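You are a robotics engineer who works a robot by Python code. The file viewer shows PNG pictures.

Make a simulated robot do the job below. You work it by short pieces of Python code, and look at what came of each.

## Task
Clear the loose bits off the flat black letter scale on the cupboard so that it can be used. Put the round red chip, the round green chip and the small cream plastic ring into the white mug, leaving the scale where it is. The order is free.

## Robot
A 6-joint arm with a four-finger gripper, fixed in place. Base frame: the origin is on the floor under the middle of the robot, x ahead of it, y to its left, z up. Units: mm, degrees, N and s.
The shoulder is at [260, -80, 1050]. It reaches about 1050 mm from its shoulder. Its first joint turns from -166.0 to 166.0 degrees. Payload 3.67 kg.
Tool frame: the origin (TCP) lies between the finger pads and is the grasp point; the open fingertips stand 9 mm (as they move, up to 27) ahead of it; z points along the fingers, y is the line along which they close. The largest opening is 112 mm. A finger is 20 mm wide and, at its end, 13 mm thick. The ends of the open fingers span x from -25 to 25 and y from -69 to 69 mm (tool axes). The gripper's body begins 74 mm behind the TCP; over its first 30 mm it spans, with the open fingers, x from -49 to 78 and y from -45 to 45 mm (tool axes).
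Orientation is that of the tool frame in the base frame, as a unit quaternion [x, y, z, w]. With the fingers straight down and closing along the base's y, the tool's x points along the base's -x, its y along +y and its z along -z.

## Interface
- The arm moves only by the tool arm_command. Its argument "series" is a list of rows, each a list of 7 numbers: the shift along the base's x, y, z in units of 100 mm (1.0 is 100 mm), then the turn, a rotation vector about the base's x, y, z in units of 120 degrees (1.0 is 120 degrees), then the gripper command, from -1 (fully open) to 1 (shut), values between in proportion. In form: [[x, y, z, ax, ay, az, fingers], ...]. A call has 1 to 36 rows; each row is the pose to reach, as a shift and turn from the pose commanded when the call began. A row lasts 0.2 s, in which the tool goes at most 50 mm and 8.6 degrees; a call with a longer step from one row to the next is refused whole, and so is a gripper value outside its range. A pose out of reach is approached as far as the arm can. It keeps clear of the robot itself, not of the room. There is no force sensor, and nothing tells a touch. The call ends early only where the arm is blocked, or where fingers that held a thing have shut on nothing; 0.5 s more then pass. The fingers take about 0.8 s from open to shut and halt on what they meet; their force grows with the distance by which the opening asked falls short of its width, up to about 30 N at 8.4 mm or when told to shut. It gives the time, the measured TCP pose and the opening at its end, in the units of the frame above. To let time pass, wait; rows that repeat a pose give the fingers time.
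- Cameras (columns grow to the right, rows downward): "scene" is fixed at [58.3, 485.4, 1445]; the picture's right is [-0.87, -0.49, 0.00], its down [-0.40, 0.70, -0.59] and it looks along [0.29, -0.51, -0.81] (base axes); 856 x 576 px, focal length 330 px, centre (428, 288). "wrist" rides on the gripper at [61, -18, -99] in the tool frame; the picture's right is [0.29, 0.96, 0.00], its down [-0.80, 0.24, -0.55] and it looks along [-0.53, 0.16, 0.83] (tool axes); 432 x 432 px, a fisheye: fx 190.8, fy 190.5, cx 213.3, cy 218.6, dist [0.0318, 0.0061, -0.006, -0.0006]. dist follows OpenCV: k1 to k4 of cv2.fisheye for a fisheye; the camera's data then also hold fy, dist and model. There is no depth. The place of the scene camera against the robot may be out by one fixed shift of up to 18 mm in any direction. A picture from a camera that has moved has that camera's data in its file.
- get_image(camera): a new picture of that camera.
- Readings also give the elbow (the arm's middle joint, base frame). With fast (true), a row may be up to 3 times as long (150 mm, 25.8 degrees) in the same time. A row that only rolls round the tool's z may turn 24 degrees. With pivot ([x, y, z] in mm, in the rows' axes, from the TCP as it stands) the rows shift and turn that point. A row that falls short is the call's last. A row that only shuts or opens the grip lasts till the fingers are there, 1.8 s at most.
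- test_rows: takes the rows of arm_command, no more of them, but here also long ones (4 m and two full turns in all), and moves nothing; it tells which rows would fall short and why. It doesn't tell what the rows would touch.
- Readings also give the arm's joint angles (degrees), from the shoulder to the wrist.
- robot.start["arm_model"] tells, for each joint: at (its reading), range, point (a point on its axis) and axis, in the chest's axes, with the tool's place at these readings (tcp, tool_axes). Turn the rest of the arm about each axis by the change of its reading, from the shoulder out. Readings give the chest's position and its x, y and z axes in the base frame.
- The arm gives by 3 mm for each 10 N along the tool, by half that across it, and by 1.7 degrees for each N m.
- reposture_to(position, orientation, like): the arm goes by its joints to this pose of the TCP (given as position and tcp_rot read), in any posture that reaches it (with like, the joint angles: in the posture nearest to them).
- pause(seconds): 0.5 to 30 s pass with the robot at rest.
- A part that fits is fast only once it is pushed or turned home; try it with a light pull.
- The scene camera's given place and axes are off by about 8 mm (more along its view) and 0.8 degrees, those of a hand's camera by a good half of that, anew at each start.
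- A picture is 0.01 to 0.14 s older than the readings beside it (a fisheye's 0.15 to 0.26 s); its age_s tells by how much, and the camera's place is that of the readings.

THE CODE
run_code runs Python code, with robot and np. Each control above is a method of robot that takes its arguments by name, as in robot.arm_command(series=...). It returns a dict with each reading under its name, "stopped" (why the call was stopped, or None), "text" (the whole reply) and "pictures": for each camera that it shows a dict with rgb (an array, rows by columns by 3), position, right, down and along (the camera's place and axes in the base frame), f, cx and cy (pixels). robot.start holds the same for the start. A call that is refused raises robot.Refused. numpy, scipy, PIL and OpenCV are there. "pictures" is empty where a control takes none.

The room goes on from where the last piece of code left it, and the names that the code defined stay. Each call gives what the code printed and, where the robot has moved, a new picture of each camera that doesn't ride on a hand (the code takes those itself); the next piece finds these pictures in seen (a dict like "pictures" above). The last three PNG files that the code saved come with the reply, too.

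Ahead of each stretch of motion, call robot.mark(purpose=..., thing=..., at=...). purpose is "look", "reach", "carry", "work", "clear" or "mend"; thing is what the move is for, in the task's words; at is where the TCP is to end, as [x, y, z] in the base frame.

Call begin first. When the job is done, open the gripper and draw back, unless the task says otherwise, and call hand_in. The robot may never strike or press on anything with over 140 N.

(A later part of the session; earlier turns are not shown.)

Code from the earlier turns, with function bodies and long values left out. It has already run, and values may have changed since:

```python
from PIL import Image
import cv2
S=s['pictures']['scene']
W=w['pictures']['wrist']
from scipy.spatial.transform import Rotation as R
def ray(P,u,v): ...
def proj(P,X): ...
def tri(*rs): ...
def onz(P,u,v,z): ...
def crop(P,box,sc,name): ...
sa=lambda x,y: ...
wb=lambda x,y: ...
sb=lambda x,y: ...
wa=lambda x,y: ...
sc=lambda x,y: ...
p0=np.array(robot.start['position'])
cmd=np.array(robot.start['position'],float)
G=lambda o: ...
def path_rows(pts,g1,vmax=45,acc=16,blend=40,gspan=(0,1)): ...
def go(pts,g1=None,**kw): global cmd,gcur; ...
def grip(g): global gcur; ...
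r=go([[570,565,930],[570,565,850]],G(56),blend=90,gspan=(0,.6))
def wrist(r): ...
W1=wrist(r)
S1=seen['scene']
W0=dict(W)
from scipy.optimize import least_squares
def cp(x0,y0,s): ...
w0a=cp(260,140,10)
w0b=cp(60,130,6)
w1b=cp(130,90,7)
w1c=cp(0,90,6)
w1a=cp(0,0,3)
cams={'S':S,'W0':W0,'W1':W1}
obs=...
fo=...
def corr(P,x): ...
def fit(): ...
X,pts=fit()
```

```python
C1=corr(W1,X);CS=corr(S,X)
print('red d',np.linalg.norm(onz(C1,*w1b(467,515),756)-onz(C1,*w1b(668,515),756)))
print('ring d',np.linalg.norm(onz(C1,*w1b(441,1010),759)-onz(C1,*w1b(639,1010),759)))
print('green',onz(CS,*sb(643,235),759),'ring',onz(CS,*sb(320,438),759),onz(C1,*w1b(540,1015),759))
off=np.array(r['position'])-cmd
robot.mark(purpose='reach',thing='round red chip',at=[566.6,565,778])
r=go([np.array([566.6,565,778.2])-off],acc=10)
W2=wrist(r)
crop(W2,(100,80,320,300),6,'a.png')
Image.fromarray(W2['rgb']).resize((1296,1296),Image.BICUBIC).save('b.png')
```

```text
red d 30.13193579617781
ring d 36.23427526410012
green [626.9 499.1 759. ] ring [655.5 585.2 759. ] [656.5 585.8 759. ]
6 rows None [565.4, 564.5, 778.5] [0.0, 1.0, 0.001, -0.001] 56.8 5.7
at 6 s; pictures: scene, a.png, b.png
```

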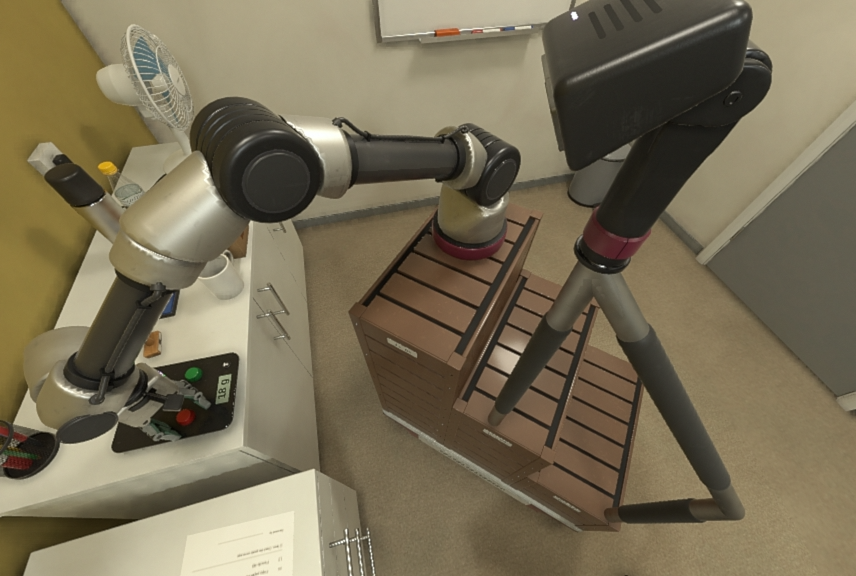

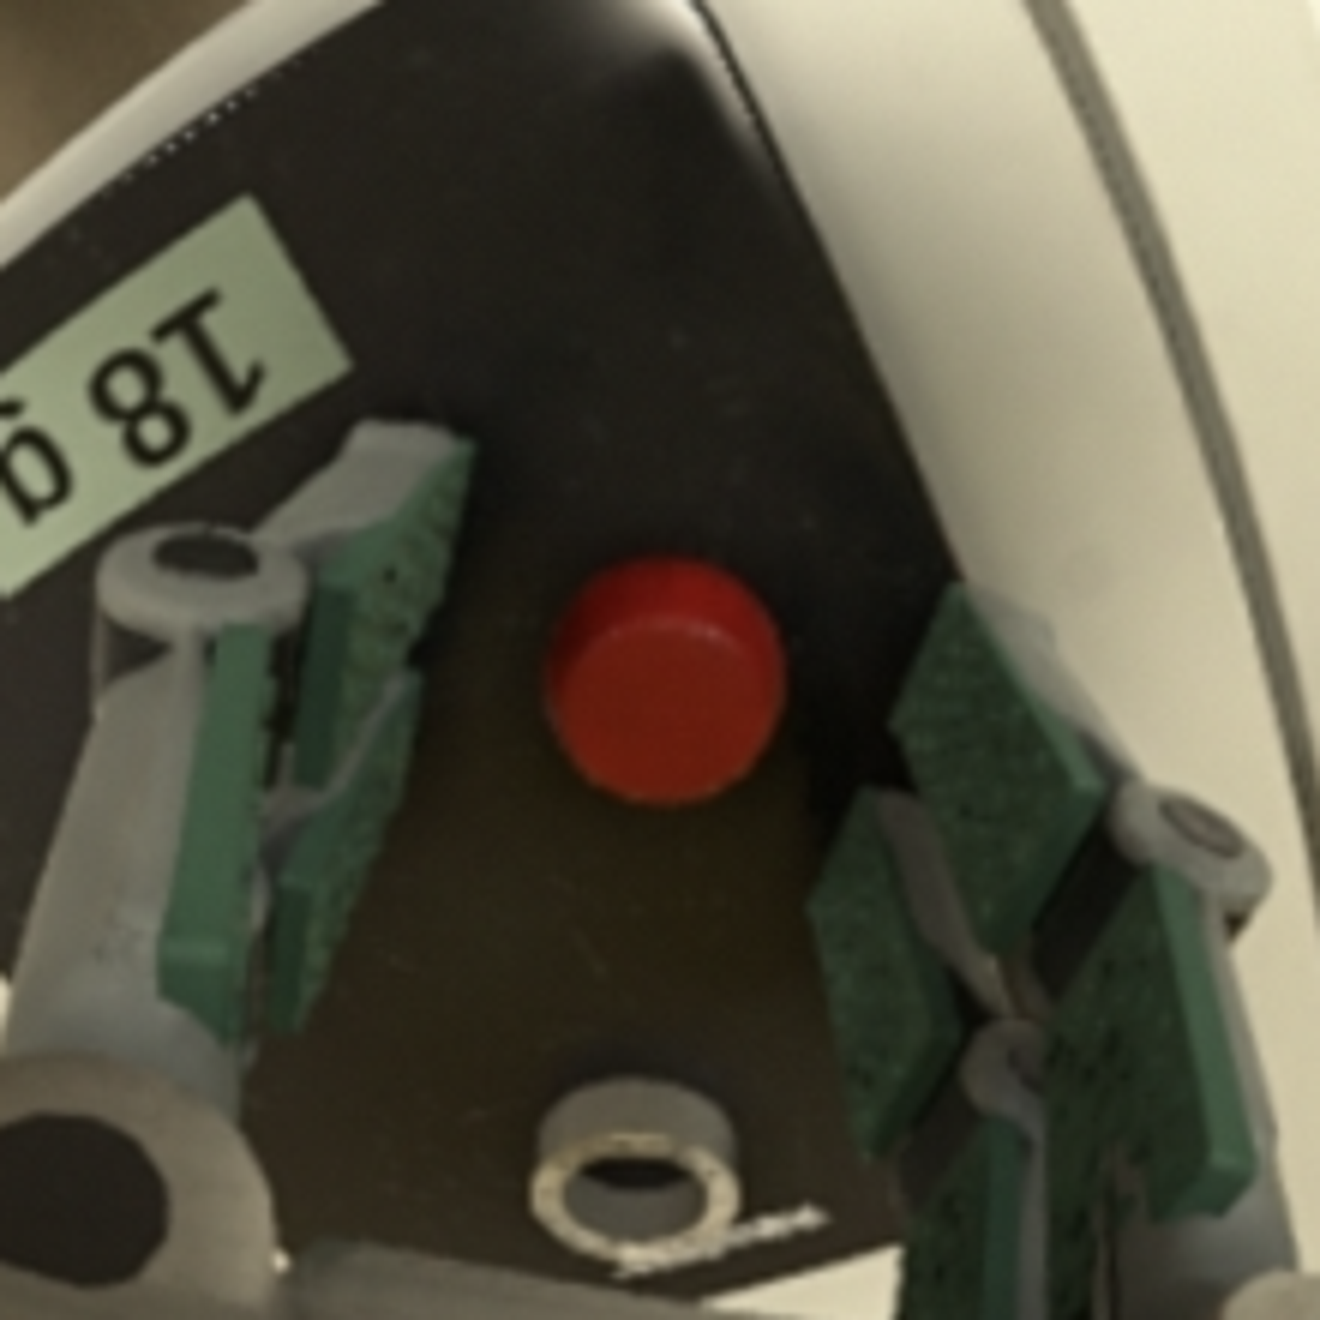

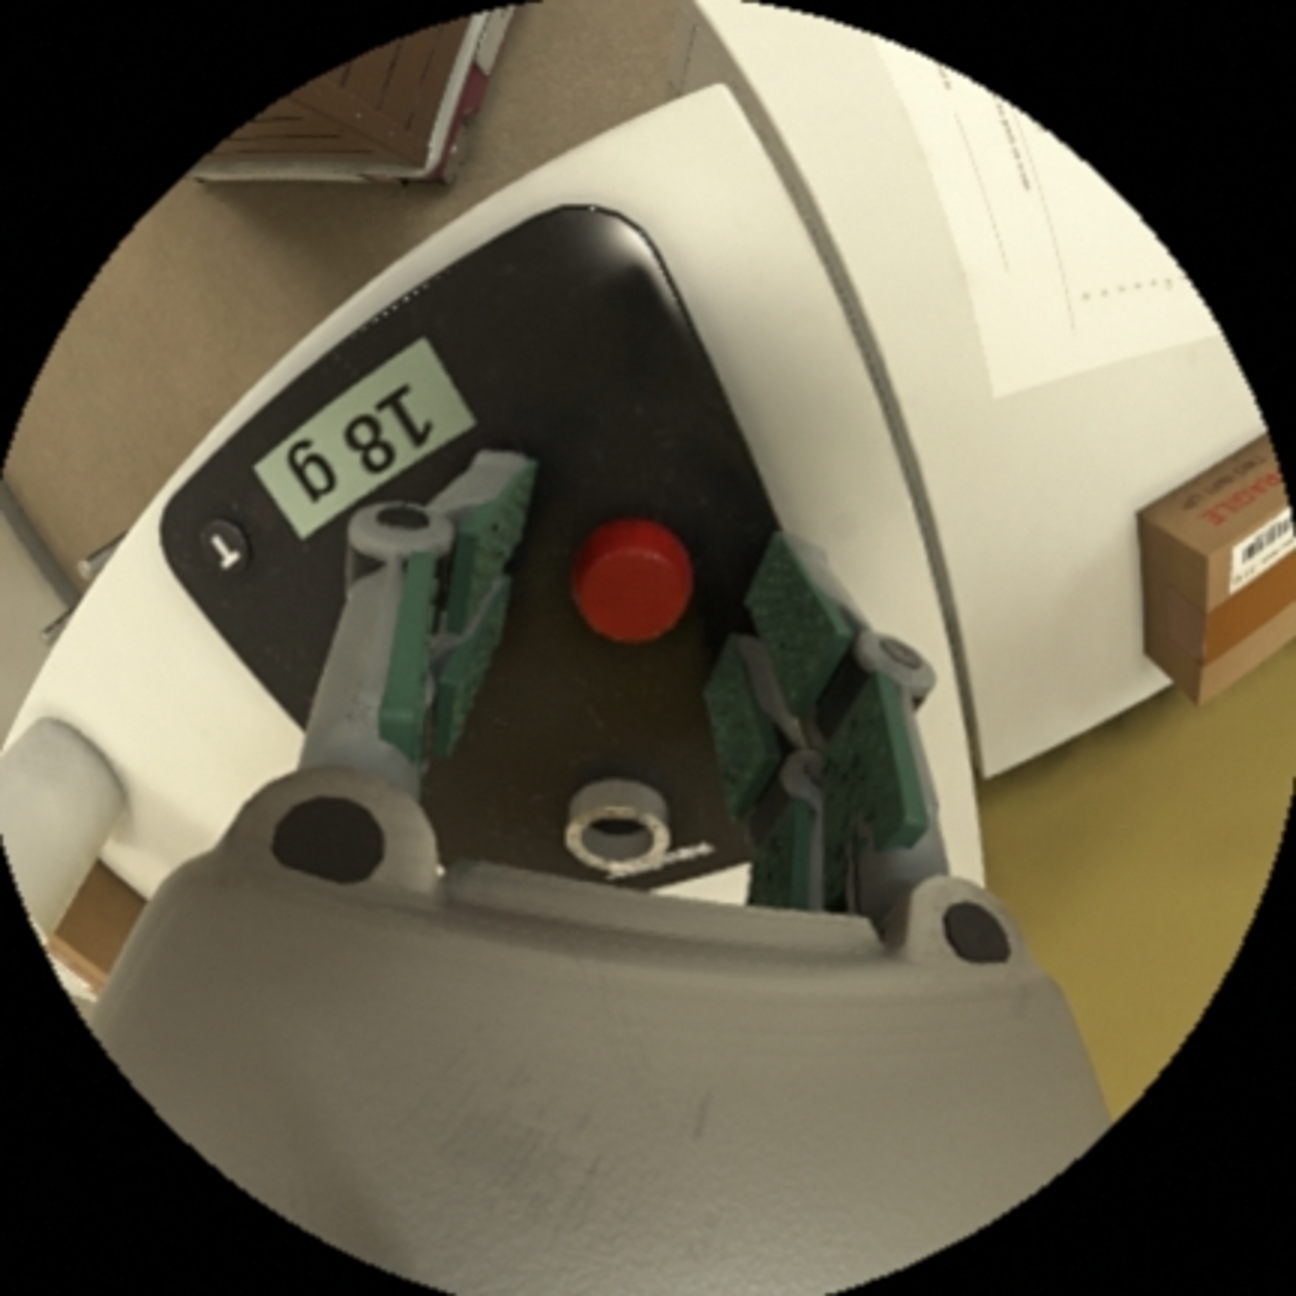

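```python
w2=cp(100,80,6)
cams['W2']=W2
for n,uv in {'A':w2(250,193),'B':w2(355,367),'C':w1a(301,540),'D':w1a(252,466),'T':w1a(224,552),'red':w2(666,708),'ring':w2(635,1197),'corner':w1a(724,83),'p2':w1a(995,398)}.items(): obs[n]['W2']=uv
X,pts=fit()
if abs(pts['A'][2]-748.4)<2.5:
    r=grip(G(19))
    W3=wrist(r);crop(W3,(100,80,320,300),5,'a.png')
```

```text
rms 0.819444845100995 max 3.106267788327443
[-0.59, 2.58, -0.16, -0.11, 0.5, 0.35, 11.32, 2.73, -0.54, -0.02, 1.32, -0.63, 24.51, 4.98, 9.0, 25.47] [0.4 0.3 0.6 0.1 0.2 0.1 2.6 3.8 1.8 0.2 0.2 0.2 0.2 0.2 0.5 0.8]
A [518.2 502.5 745.8] [0.5 0.5 1.2]
B [536.3 518.9 745.8] [0.7 0.4 1.2]
C [577.9 473.7 745.7] [1.  0.6 1.2]
D [558.8 456.9 745.7] [0.8 0.8 1.2]
T [585.5 448.  748.1] [1.  0.9 1.4]
red [566.1 565.3 753.8] [1.8 0.6 3.5]
ring [661.  586.5 750.1] [3.3 1.  3.1]
corner [436.5 550.3 726.6] [0.7 0.5 1.4]
mug [759.9 295.3 820.3] [1.6 1.3 1.5]
cab [327.  517.  595.3] [1.3 1.  2.4]
p1 [311.6 599.  600. ] [1.1 1.  2.2]
p2 [471.4 733.7 601.5] [0.8 1.4 2.4]
pad [913.1 519.7 729. ] [4.5 1.9 4.4]
pad2 [982.5 443.2 733.7] [5.6 2.  5.1]
at 6 s; pictures: none, as the robot has not moved
```

```python
def fit():
    names=list(obs);wn=[k for k in cams if k[0]=='W'];N=16+3*len(names)
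    x0=np.r_[np.zeros(12),25,5,9,25,np.concatenate([tri(*[ray(cams[c],*uv) for c,uv in obs[n].items()])[0] for n in names]),np.zeros(6*len(wn))]
    def mk(x):
        C={}
        for k,P in cams.items():
            y=x[:12].copy()
            if k in wn: j=N+6*wn.index(k);y[:6]+=x[j:j+6]
            C[k]=corr(P,y)
        return C
    def res(x):
        C=mk(x);o=[]
        for i,n in enumerate(names):
            sg=.35 if n in 'ABCD' else .7
            for c,uv in obs[n].items(): o+=list((proj(C[c],x[16+3*i:19+3*i])[0]-uv)/sg)
        C0={k:corr(cams[k],x) for k in('S','W0','W1')}
        for c,p,xc,sd,uv in fo:
            P=cams[p];t=[np.sign(xc)*(x[12] if abs(xc)==2 else x[13]),sd*P['open']/2,x[14] if p=='W0' else x[15]]
            o+=list((proj(C0[c],P['tcp']+R.from_quat(P['q']).apply(t))[0]-uv)/.6)
        o+=list(x[0:3]/3)+list(x[3:6]/.4)+list(x[6:9]/12)+list(x[9:12]/.7)+[(x[12]-25)/1,(x[13]-5)/1,(x[14]-9)/.5]
        z=x[18:30:3];o+=list((z-z.mean())/.3)
        o+=list((x[N:].reshape(-1,6)/[.5,.5,.5,.1,.1,.1]).ravel())
        return np.array(o)
    f=least_squares(res,x0,loss='soft_l1');x=f.x
    sd=np.sqrt(np.diag(np.linalg.inv(f.jac.T@f.jac)))
    print('rms',np.sqrt(np.mean(f.fun**2)),'max',np.abs(f.fun).max());print(np.round(x[:16],2).tolist());print(np.round(x[N:],2).reshape(-1,6).tolist())
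    pts={n:x[16+3*i:19+3*i] for i,n in enumerate(names)}
    for i,n in enumerate(names):print(n,pts[n],sd[16+3*i:19+3*i])
    return x,pts,mk(x)
X,pts,CC=fit()
def overlay(P,box,sc_,circles,name):
    im=np.array(crop(P,box,sc_,name))
    for c,rad in circles:
        t=np.linspace(0,2*np.pi,40);Q=np.array(c)+np.stack([rad*np.cos(t),rad*np.sin(t),0*t],1)
        for u in (proj(P,Q)-box[:2]+.5)*sc_-.5: cv2.circle(im,(int(u[0]),int(u[1])),2,(0,255,255),-1)
    Image.fromarray(im).save(name)
z0=pts['A'][2]
for k,f_,a,b,c in (('W2',w2,(666,557),(666,615),(666,806)),('W1',w1b,(567,405),(567,445),(567,610))):
    print(k,onz(CC[k],*f_(*a),z0+1),[onz(CC[k],*f_(*b),z0+h) for h in(8,10,12)],[onz(CC[k],*f_(*c),z0+h-1) for h in(8,10,12)])
```

```text
rms 0.6536581424687752 max 3.4324344800854436
[0.24, 2.38, 0.24, -0.06, 0.06, 0.1, 7.93, 0.79, -3.59, -0.03, 0.94, -0.37, 24.54, 5.03, 8.99, 25.3]
[[-0.01, 0.05, -0.05, -0.02, -0.01, -0.01], [0.42, 0.24, 0.62, -0.03, 0.06, 0.0], [-0.68, 0.33, -0.78, -0.0, -0.07, -0.02]]
A [519.1 502.7 746.8] [0.8 0.5 1.4]
B [537.  519.2 746.8] [0.8 0.5 1.4]
C [578.6 474.2 746.7] [1.  0.7 1.4]
D [559.9 457.3 746.6] [0.9 0.7 1.4]
T [586.9 448.4 749.1] [1.3 1.1 1.9]
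red [566.1 565.4 755.8] [1.6 0.7 3.2]
ring [656.2 585.9 756.4] [4.  1.2 4. ]
corner [437.4 550.  726.2] [1.1 0.7 2. ]
mug [761.3 296.3 821.2] [2.2 1.6 2.1]
cab [329.1 516.2 594.4] [1.8 1.2 3.3]
p1 [313.3 598.  599. ] [1.6 1.3 3.1]
p2 [472.5 733.4 601.4] [1.4 1.8 3.3]
pad [914.3 521.5 731.9] [6.2 2.3 5.9]
pad2 [984.  445.3 737.1] [7.6 2.4 6.6]
W2 [550.1 560.8 747.8] [array([554.6, 562.1, 754.8]), array([553.8, 561.9, 756.8]), array([553. , 561.7, 758.8])] [array([580.7, 569.8, 753.8]), array([579.5, 569.4, 755.8]), array([578.3, 569.1, 757.8])]
W1 [550.4 560.3 747.8] [array([554.8, 561.7, 754.8]), array([554.3, 561.5, 756.8]), array([553.8, 561.4, 758.8])] [array([580.5, 569.2, 753.8]), array([579.7, 569. , 755.8]), array([579. , 568.8, 757.8])]
at 6 s; pictures: none, as the robot has not moved
```

```python
robot.mark(purpose='reach',thing='round red chip',at=[565.4,564.5,776.5])
r=robot.arm_command(series=[[0,0,-.02,0,0,0,G(45)],[0,0,-.02,0,0,0,G(20)]]);cmd=cmd+[0,0,-2];gcur=G(20)
print(r['text'])
W3=wrist(r);crop(W3,(70,80,320,300),5,'a.png')
```

```text
clock: 6.6
position: [565.8, 565.8, 777.5]
tcp_rot: [0.0, 1.0, 0.0, -0.001]
opening: 26.4
joint angles: [-70.2, 61.0, 0.0, 67.8, 0.1, 51.2, 70.2]
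elbow: [394.1, 282.0, 1220.9]
joints allow a turn about the tool's z of: [100.0, -240.0]
chest position: [261.1, 2.2, 1048.8]
chest axes: [[1.0, 0.0, -0.0014], [0.0, 1.0, -0.0016], [0.0014, 0.0016, 1.0]]
at 7 s; pictures: scene, a.png
```

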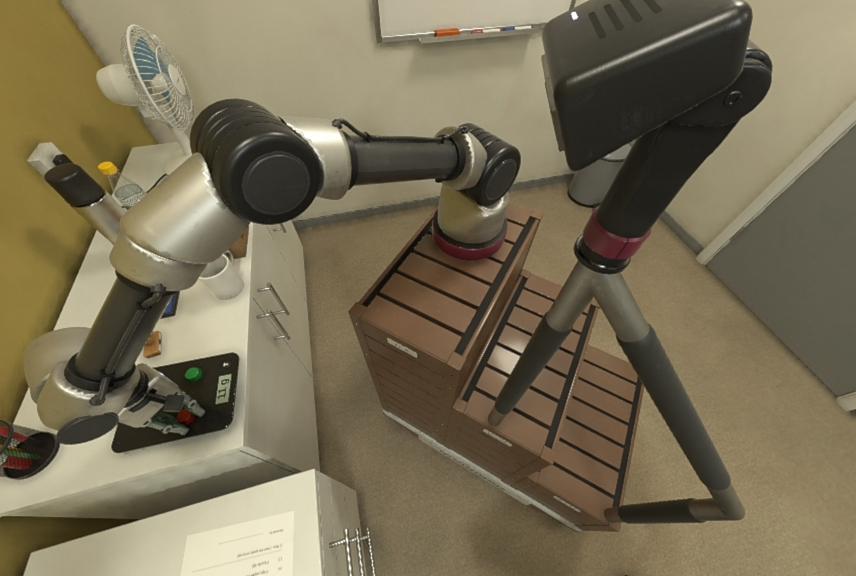

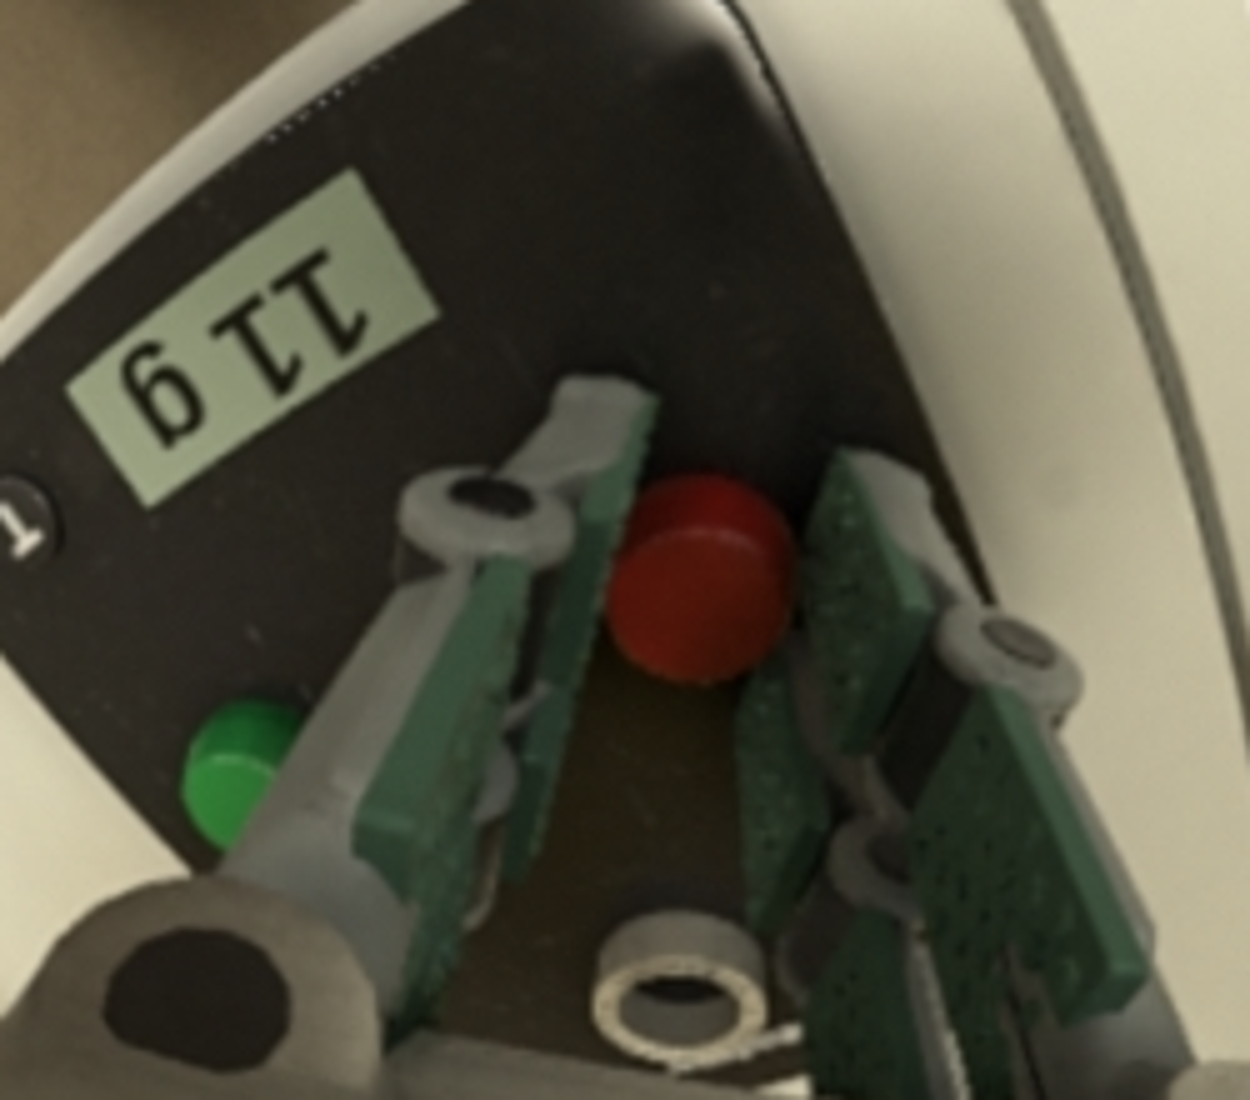

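```python
zg_cmd=cmd[2]; print(cmd)
off=np.array([-1.5,0.3,0.8])
robot.mark(purpose='carry',thing='round red chip',at=[761,296,853])
r=go([[cmd[0],cmd[1],890],np.array([761,296,895])-off,np.array([761,296,868])-off],blend=70)
W4=wrist(r);crop(W4,(100,80,320,300),6,'a.png')
Image.fromarray(W4['rgb']).resize((1296,1296),Image.BICUBIC).save('b.png')
```

```text
[567.7 564.7 775.4]
13 rows None [761.8, 295.7, 867.1] [0.0, 1.0, 0.0, -0.002] 26.4 10.3
at 10 s; pictures: scene, a.png, b.png
```

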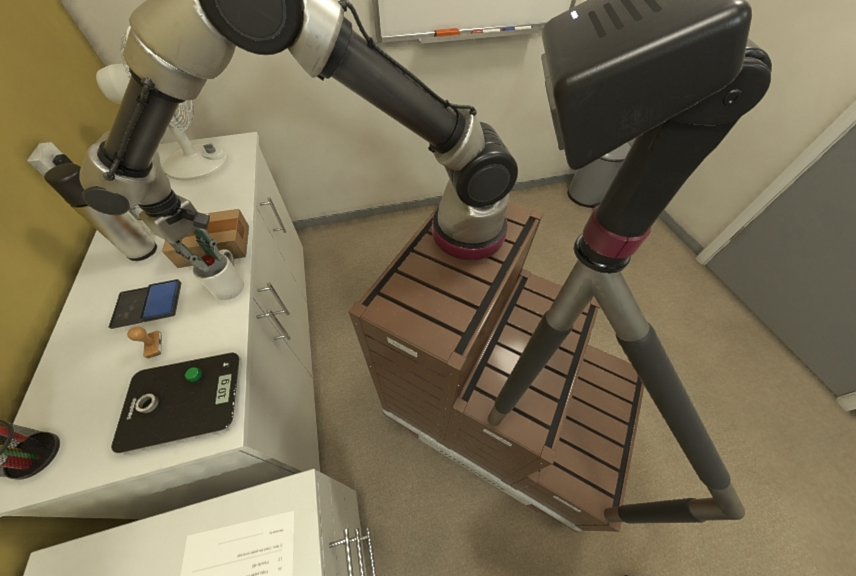

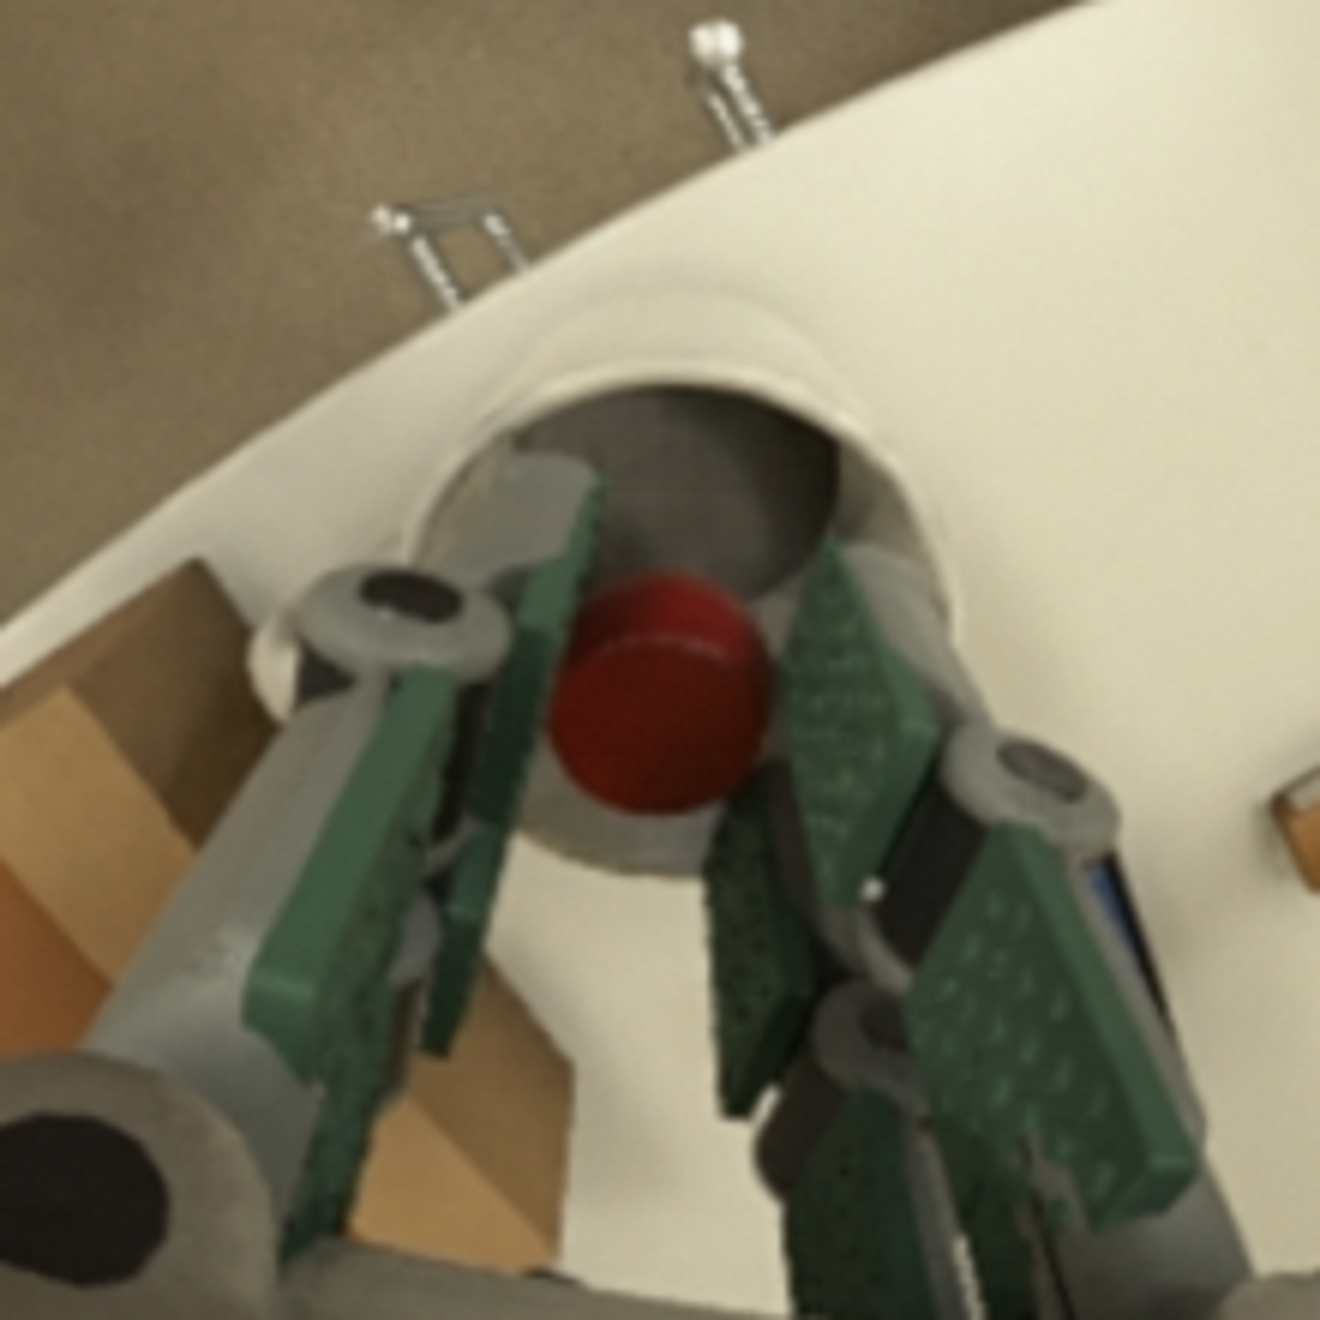

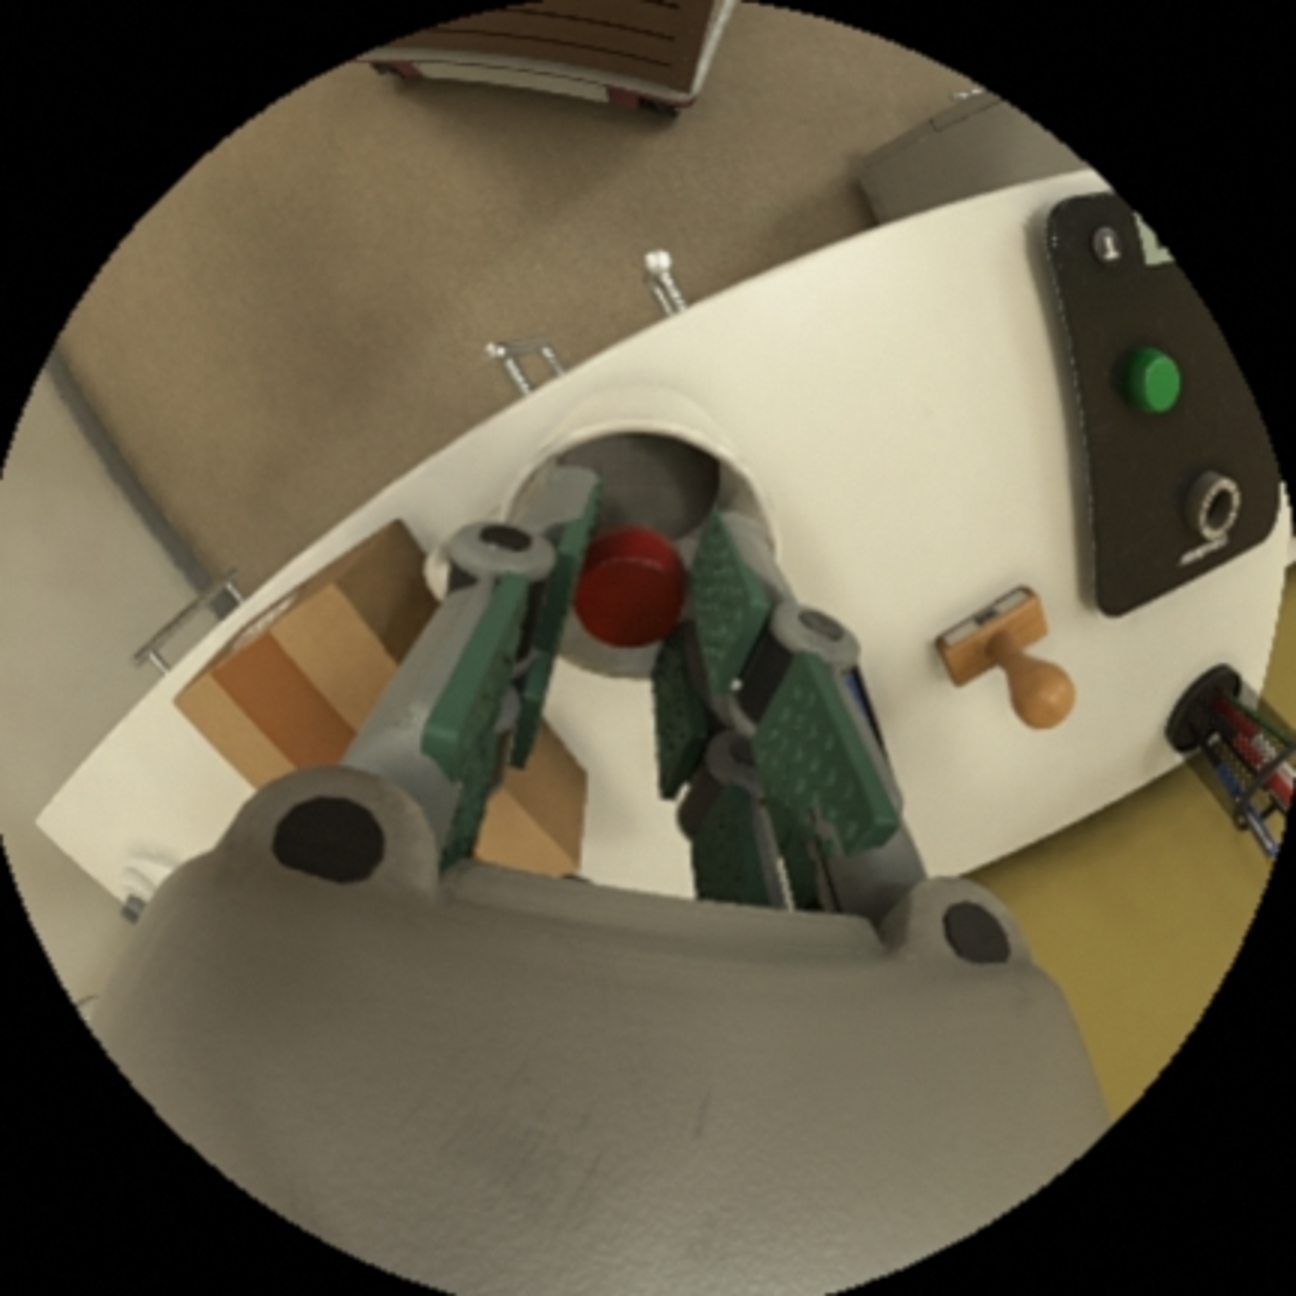

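```python
cams['W4']=W4
obs['ring']['W4']=w1a(1219,505);obs['T']['W4']=w1a(1110,245);obs['C']['W4']=w1a(1146,266)
obs['green']={'W4':w1a(1159,382),'S':sb(643,235)}
X,pts,CC=fit()
rim=[(412,540),(470,440),(560,390),(670,372),(780,392),(860,435),(925,520),(953,620),(540,858),(620,879),(690,884)]
def circ(P,uvs,z):
    Q=np.array([onz(P,*u,z)[:2] for u in uvs]);A=np.c_[2*Q,np.ones(len(Q))];s=np.linalg.lstsq(A,(Q**2).sum(1),rcond=None)[0];rad=np.sqrt(s[2]+s[0]**2+s[1]**2);return s[:2],rad,np.linalg.norm(Q-s[:2],axis=1)-rad
for z in(817,821,825):print(z,circ(CC['W4'],[w2(*p) for p in rim],z))
```

```text
rms 0.6533355387722225 max 3.4616440262170403
[0.38, 2.22, 0.33, -0.09, -0.02, 0.03, 7.33, 0.04, -4.2, -0.0, 0.86, -0.3, 24.53, 5.04, 8.98, 25.24]
[[0.0, 0.08, -0.06, -0.03, -0.0, -0.02], [0.48, 0.25, 0.53, -0.03, 0.07, -0.0], [-0.66, 0.39, -1.13, -0.0, -0.07, -0.02], [0.01, -0.18, 0.07, 0.03, -0.01, -0.01]]
A [519.1 502.9 747.4] [0.7 0.5 1.1]
B [537.  519.3 747.5] [0.8 0.5 1.1]
C [578.6 474.6 747.5] [0.9 0.6 1.1]
D [559.9 457.6 747.3] [0.8 0.7 1.1]
T [586.3 449.  750.4] [1.  0.8 1.3]
red [565.9 565.4 756.7] [1.6 0.7 3.1]
ring [653.7 585.5 759. ] [1.5 0.8 1.6]
corner [437.6 549.9 726.5] [1.  0.7 2. ]
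mug [761.4 296.8 821.6] [2.1 1.5 2. ]
cab [329.5 516.1 594.7] [1.7 1.2 3.3]
p1 [313.7 597.8 599.2] [1.5 1.3 3.1]
p2 [472.5 733.3 601.9] [1.4 1.8 3.3]
pad [913.8 522.1 733.2] [6.1 2.3 5.7]
pad2 [983.4 446.  738.5] [7.6 2.2 6.5]
green [626.1 499.2 757.7] [1.2 1.3 1.8]
817 (array([767. , 297.7]), np.float64(40.963187605510115), array([-0.8,  0.7,  0.1, -0.2, -0.2,  0.3, -0.2,  0.1,  0.5, -0.3, -0.1]))
821 (array([765.2, 297.2]), np.float64(39.874503301322136), array([-0.8,  0.7,  0.1, -0.2, -0.2,  0.3, -0.2,  0.1,  0.5, -0.3, -0.1]))
825 (array([763.5, 296.7]), np.float64(38.78581899711604), array([-0.7,  0.7,  0.1, -0.2, -0.2,  0.3, -0.2,  0.1,  0.5, -0.3, -0.1]))
at 10 s; pictures: none, as the robot has not moved
```

```python
robot.mark(purpose='carry',thing='round red chip',at=[764,297,853])
mug_cmd=cmd+np.array([764,297,853])-np.array(r['position'])
r=go([mug_cmd],acc=10)
robot.mark(purpose='clear',thing='round red chip',at=[764,297,853])
r=grip(G(52))
W5=wrist(r);crop(W5,(100,80,320,300),5,'a.png')
```

```text
3 rows None [763.7, 295.8, 852.7] [0.0, 1.0, 0.0, -0.002] 26.4 12.1
grip None [763.8, 296.0, 852.9] 52.6 13.0
at 13 s; pictures: scene, a.png
```

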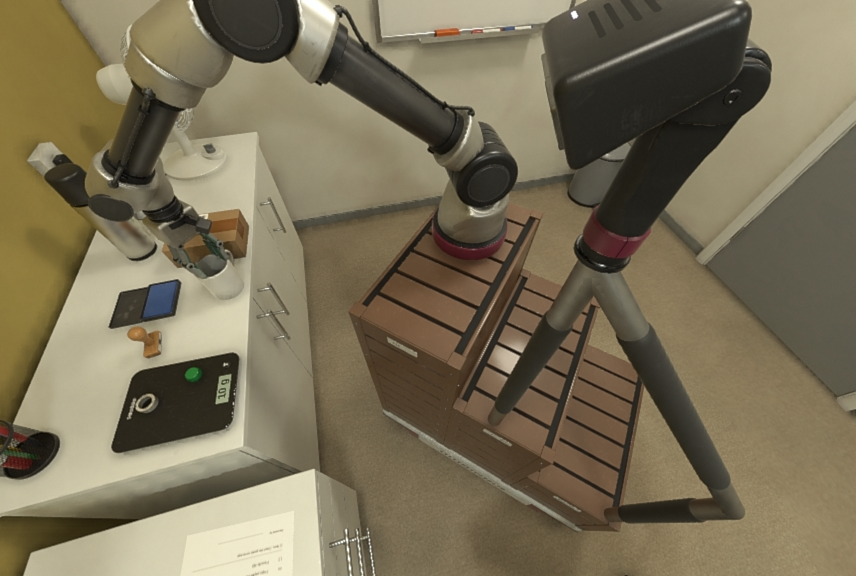

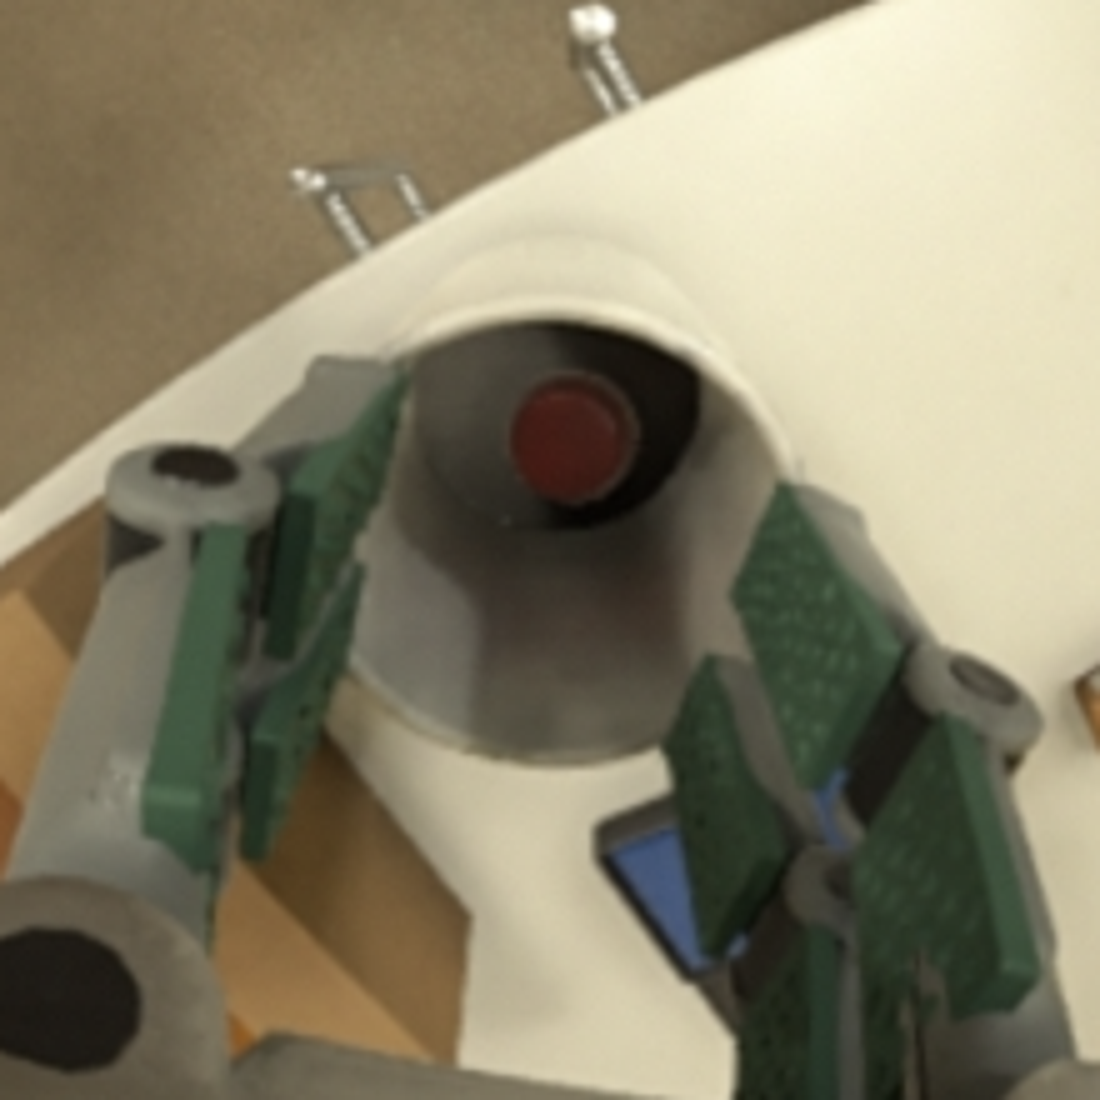

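```python
robot.mark(purpose='reach',thing='round green chip',at=[626.3,499.2,777])
t=np.array([626.3+1.7,499.2-.2,zg_cmd+.3])
r=go([[cmd[0],cmd[1],880],[t[0],t[1],870],t],blend=60,acc=13)
W6=wrist(r);crop(W6,(60,60,320,300),5,'a.png')
```

```text
11 rows None [626.9, 499.2, 778.1] [0.0, 1.0, -0.001, -0.003] 52.6 15.7
at 16 s; pictures: scene, a.png
```

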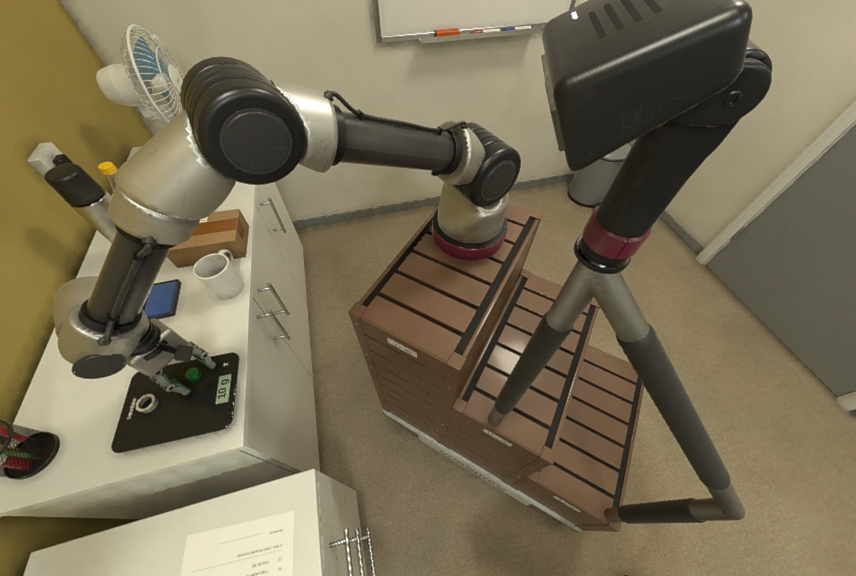

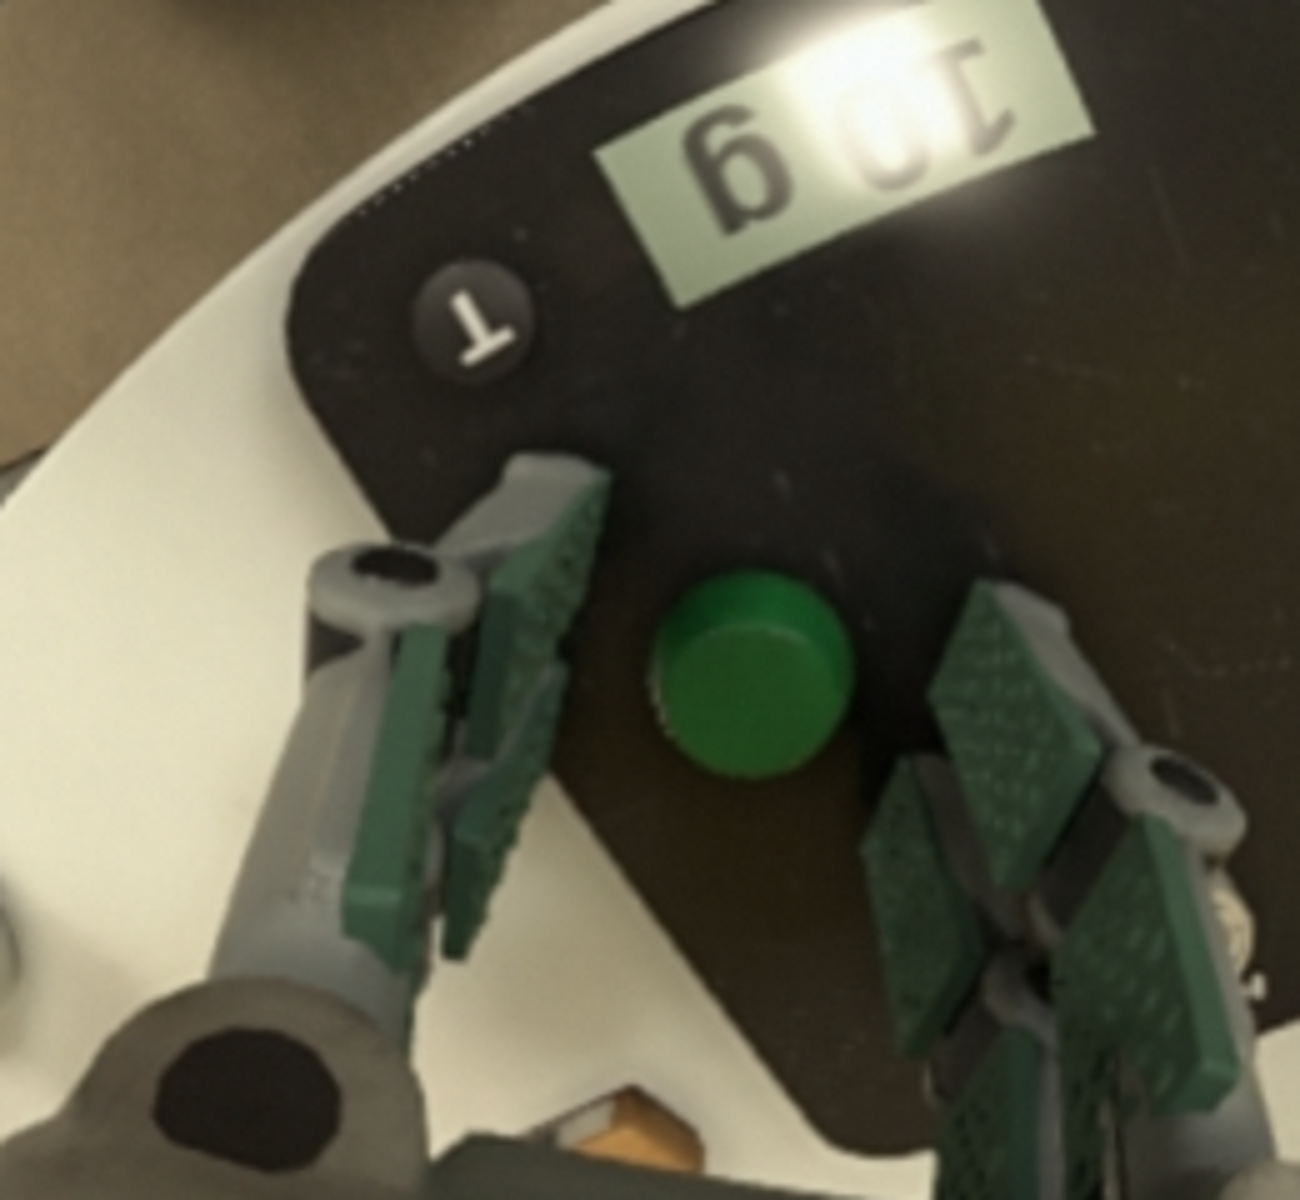

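```python
r=grip(G(20))
if 23<r['opening']<31:
    robot.mark(purpose='carry',thing='round green chip',at=[764,297,853])
    r=go([[cmd[0],cmd[1],890],[mug_cmd[0],mug_cmd[1],892],mug_cmd],blend=70,acc=14)
W7=wrist(r);crop(W7,(100,80,320,300),5,'a.png')
```

```text
grip None [626.4, 498.9, 778.2] 26.1 17.1
11 rows None [762.4, 297.5, 854.8] [0.0, 1.0, -0.001, -0.002] 26.1 19.9
at 20 s; pictures: scene, a.png
```

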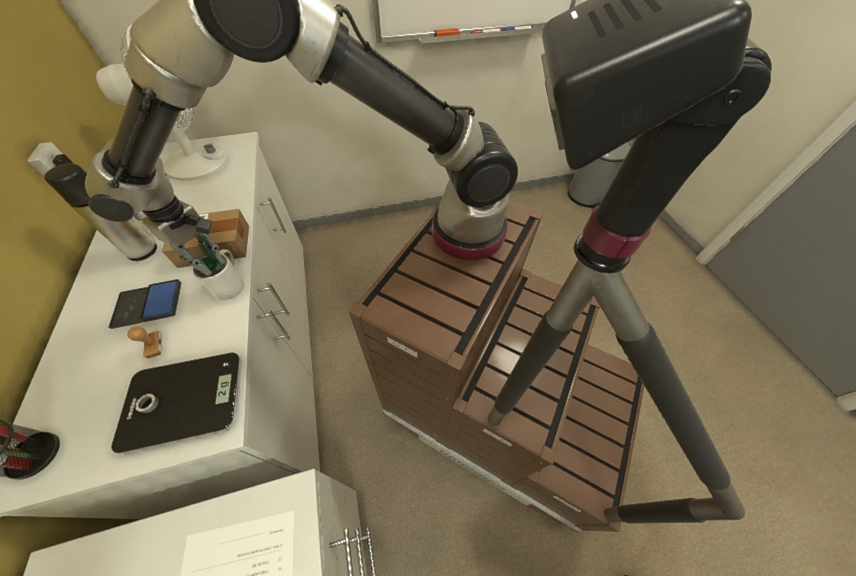

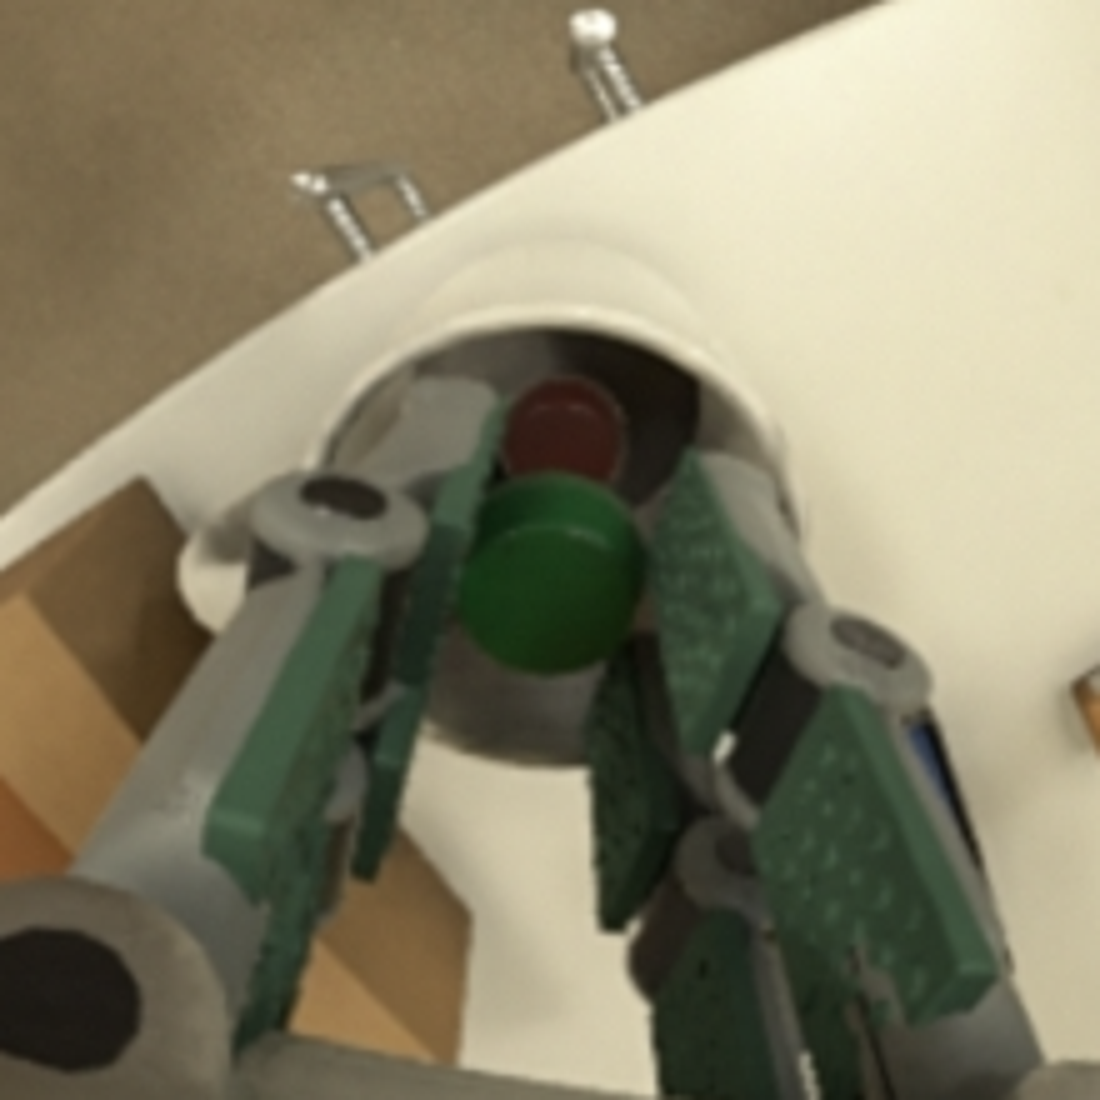

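```python
robot.mark(purpose='clear',thing='round green chip',at=[764,297,853])
r=grip(G(58))
W8=wrist(r);crop(W8,(100,80,320,300),5,'a.png')
overlay(CC['W1'],(180,205,235,260),16,[((654.3,585.5,760),18),((654.3,585.5,747.4),18)],'b.png')
overlay(CC['W4'],(380,140,430,190),16,[((654.3,585.5,760),18),((654.3,585.5,747.4),18)],'c.png')
```

```text
grip None [762.3, 298.0, 855.0] 58.2 20.6
at 21 s; pictures: scene, a.png, b.png, c.png
```

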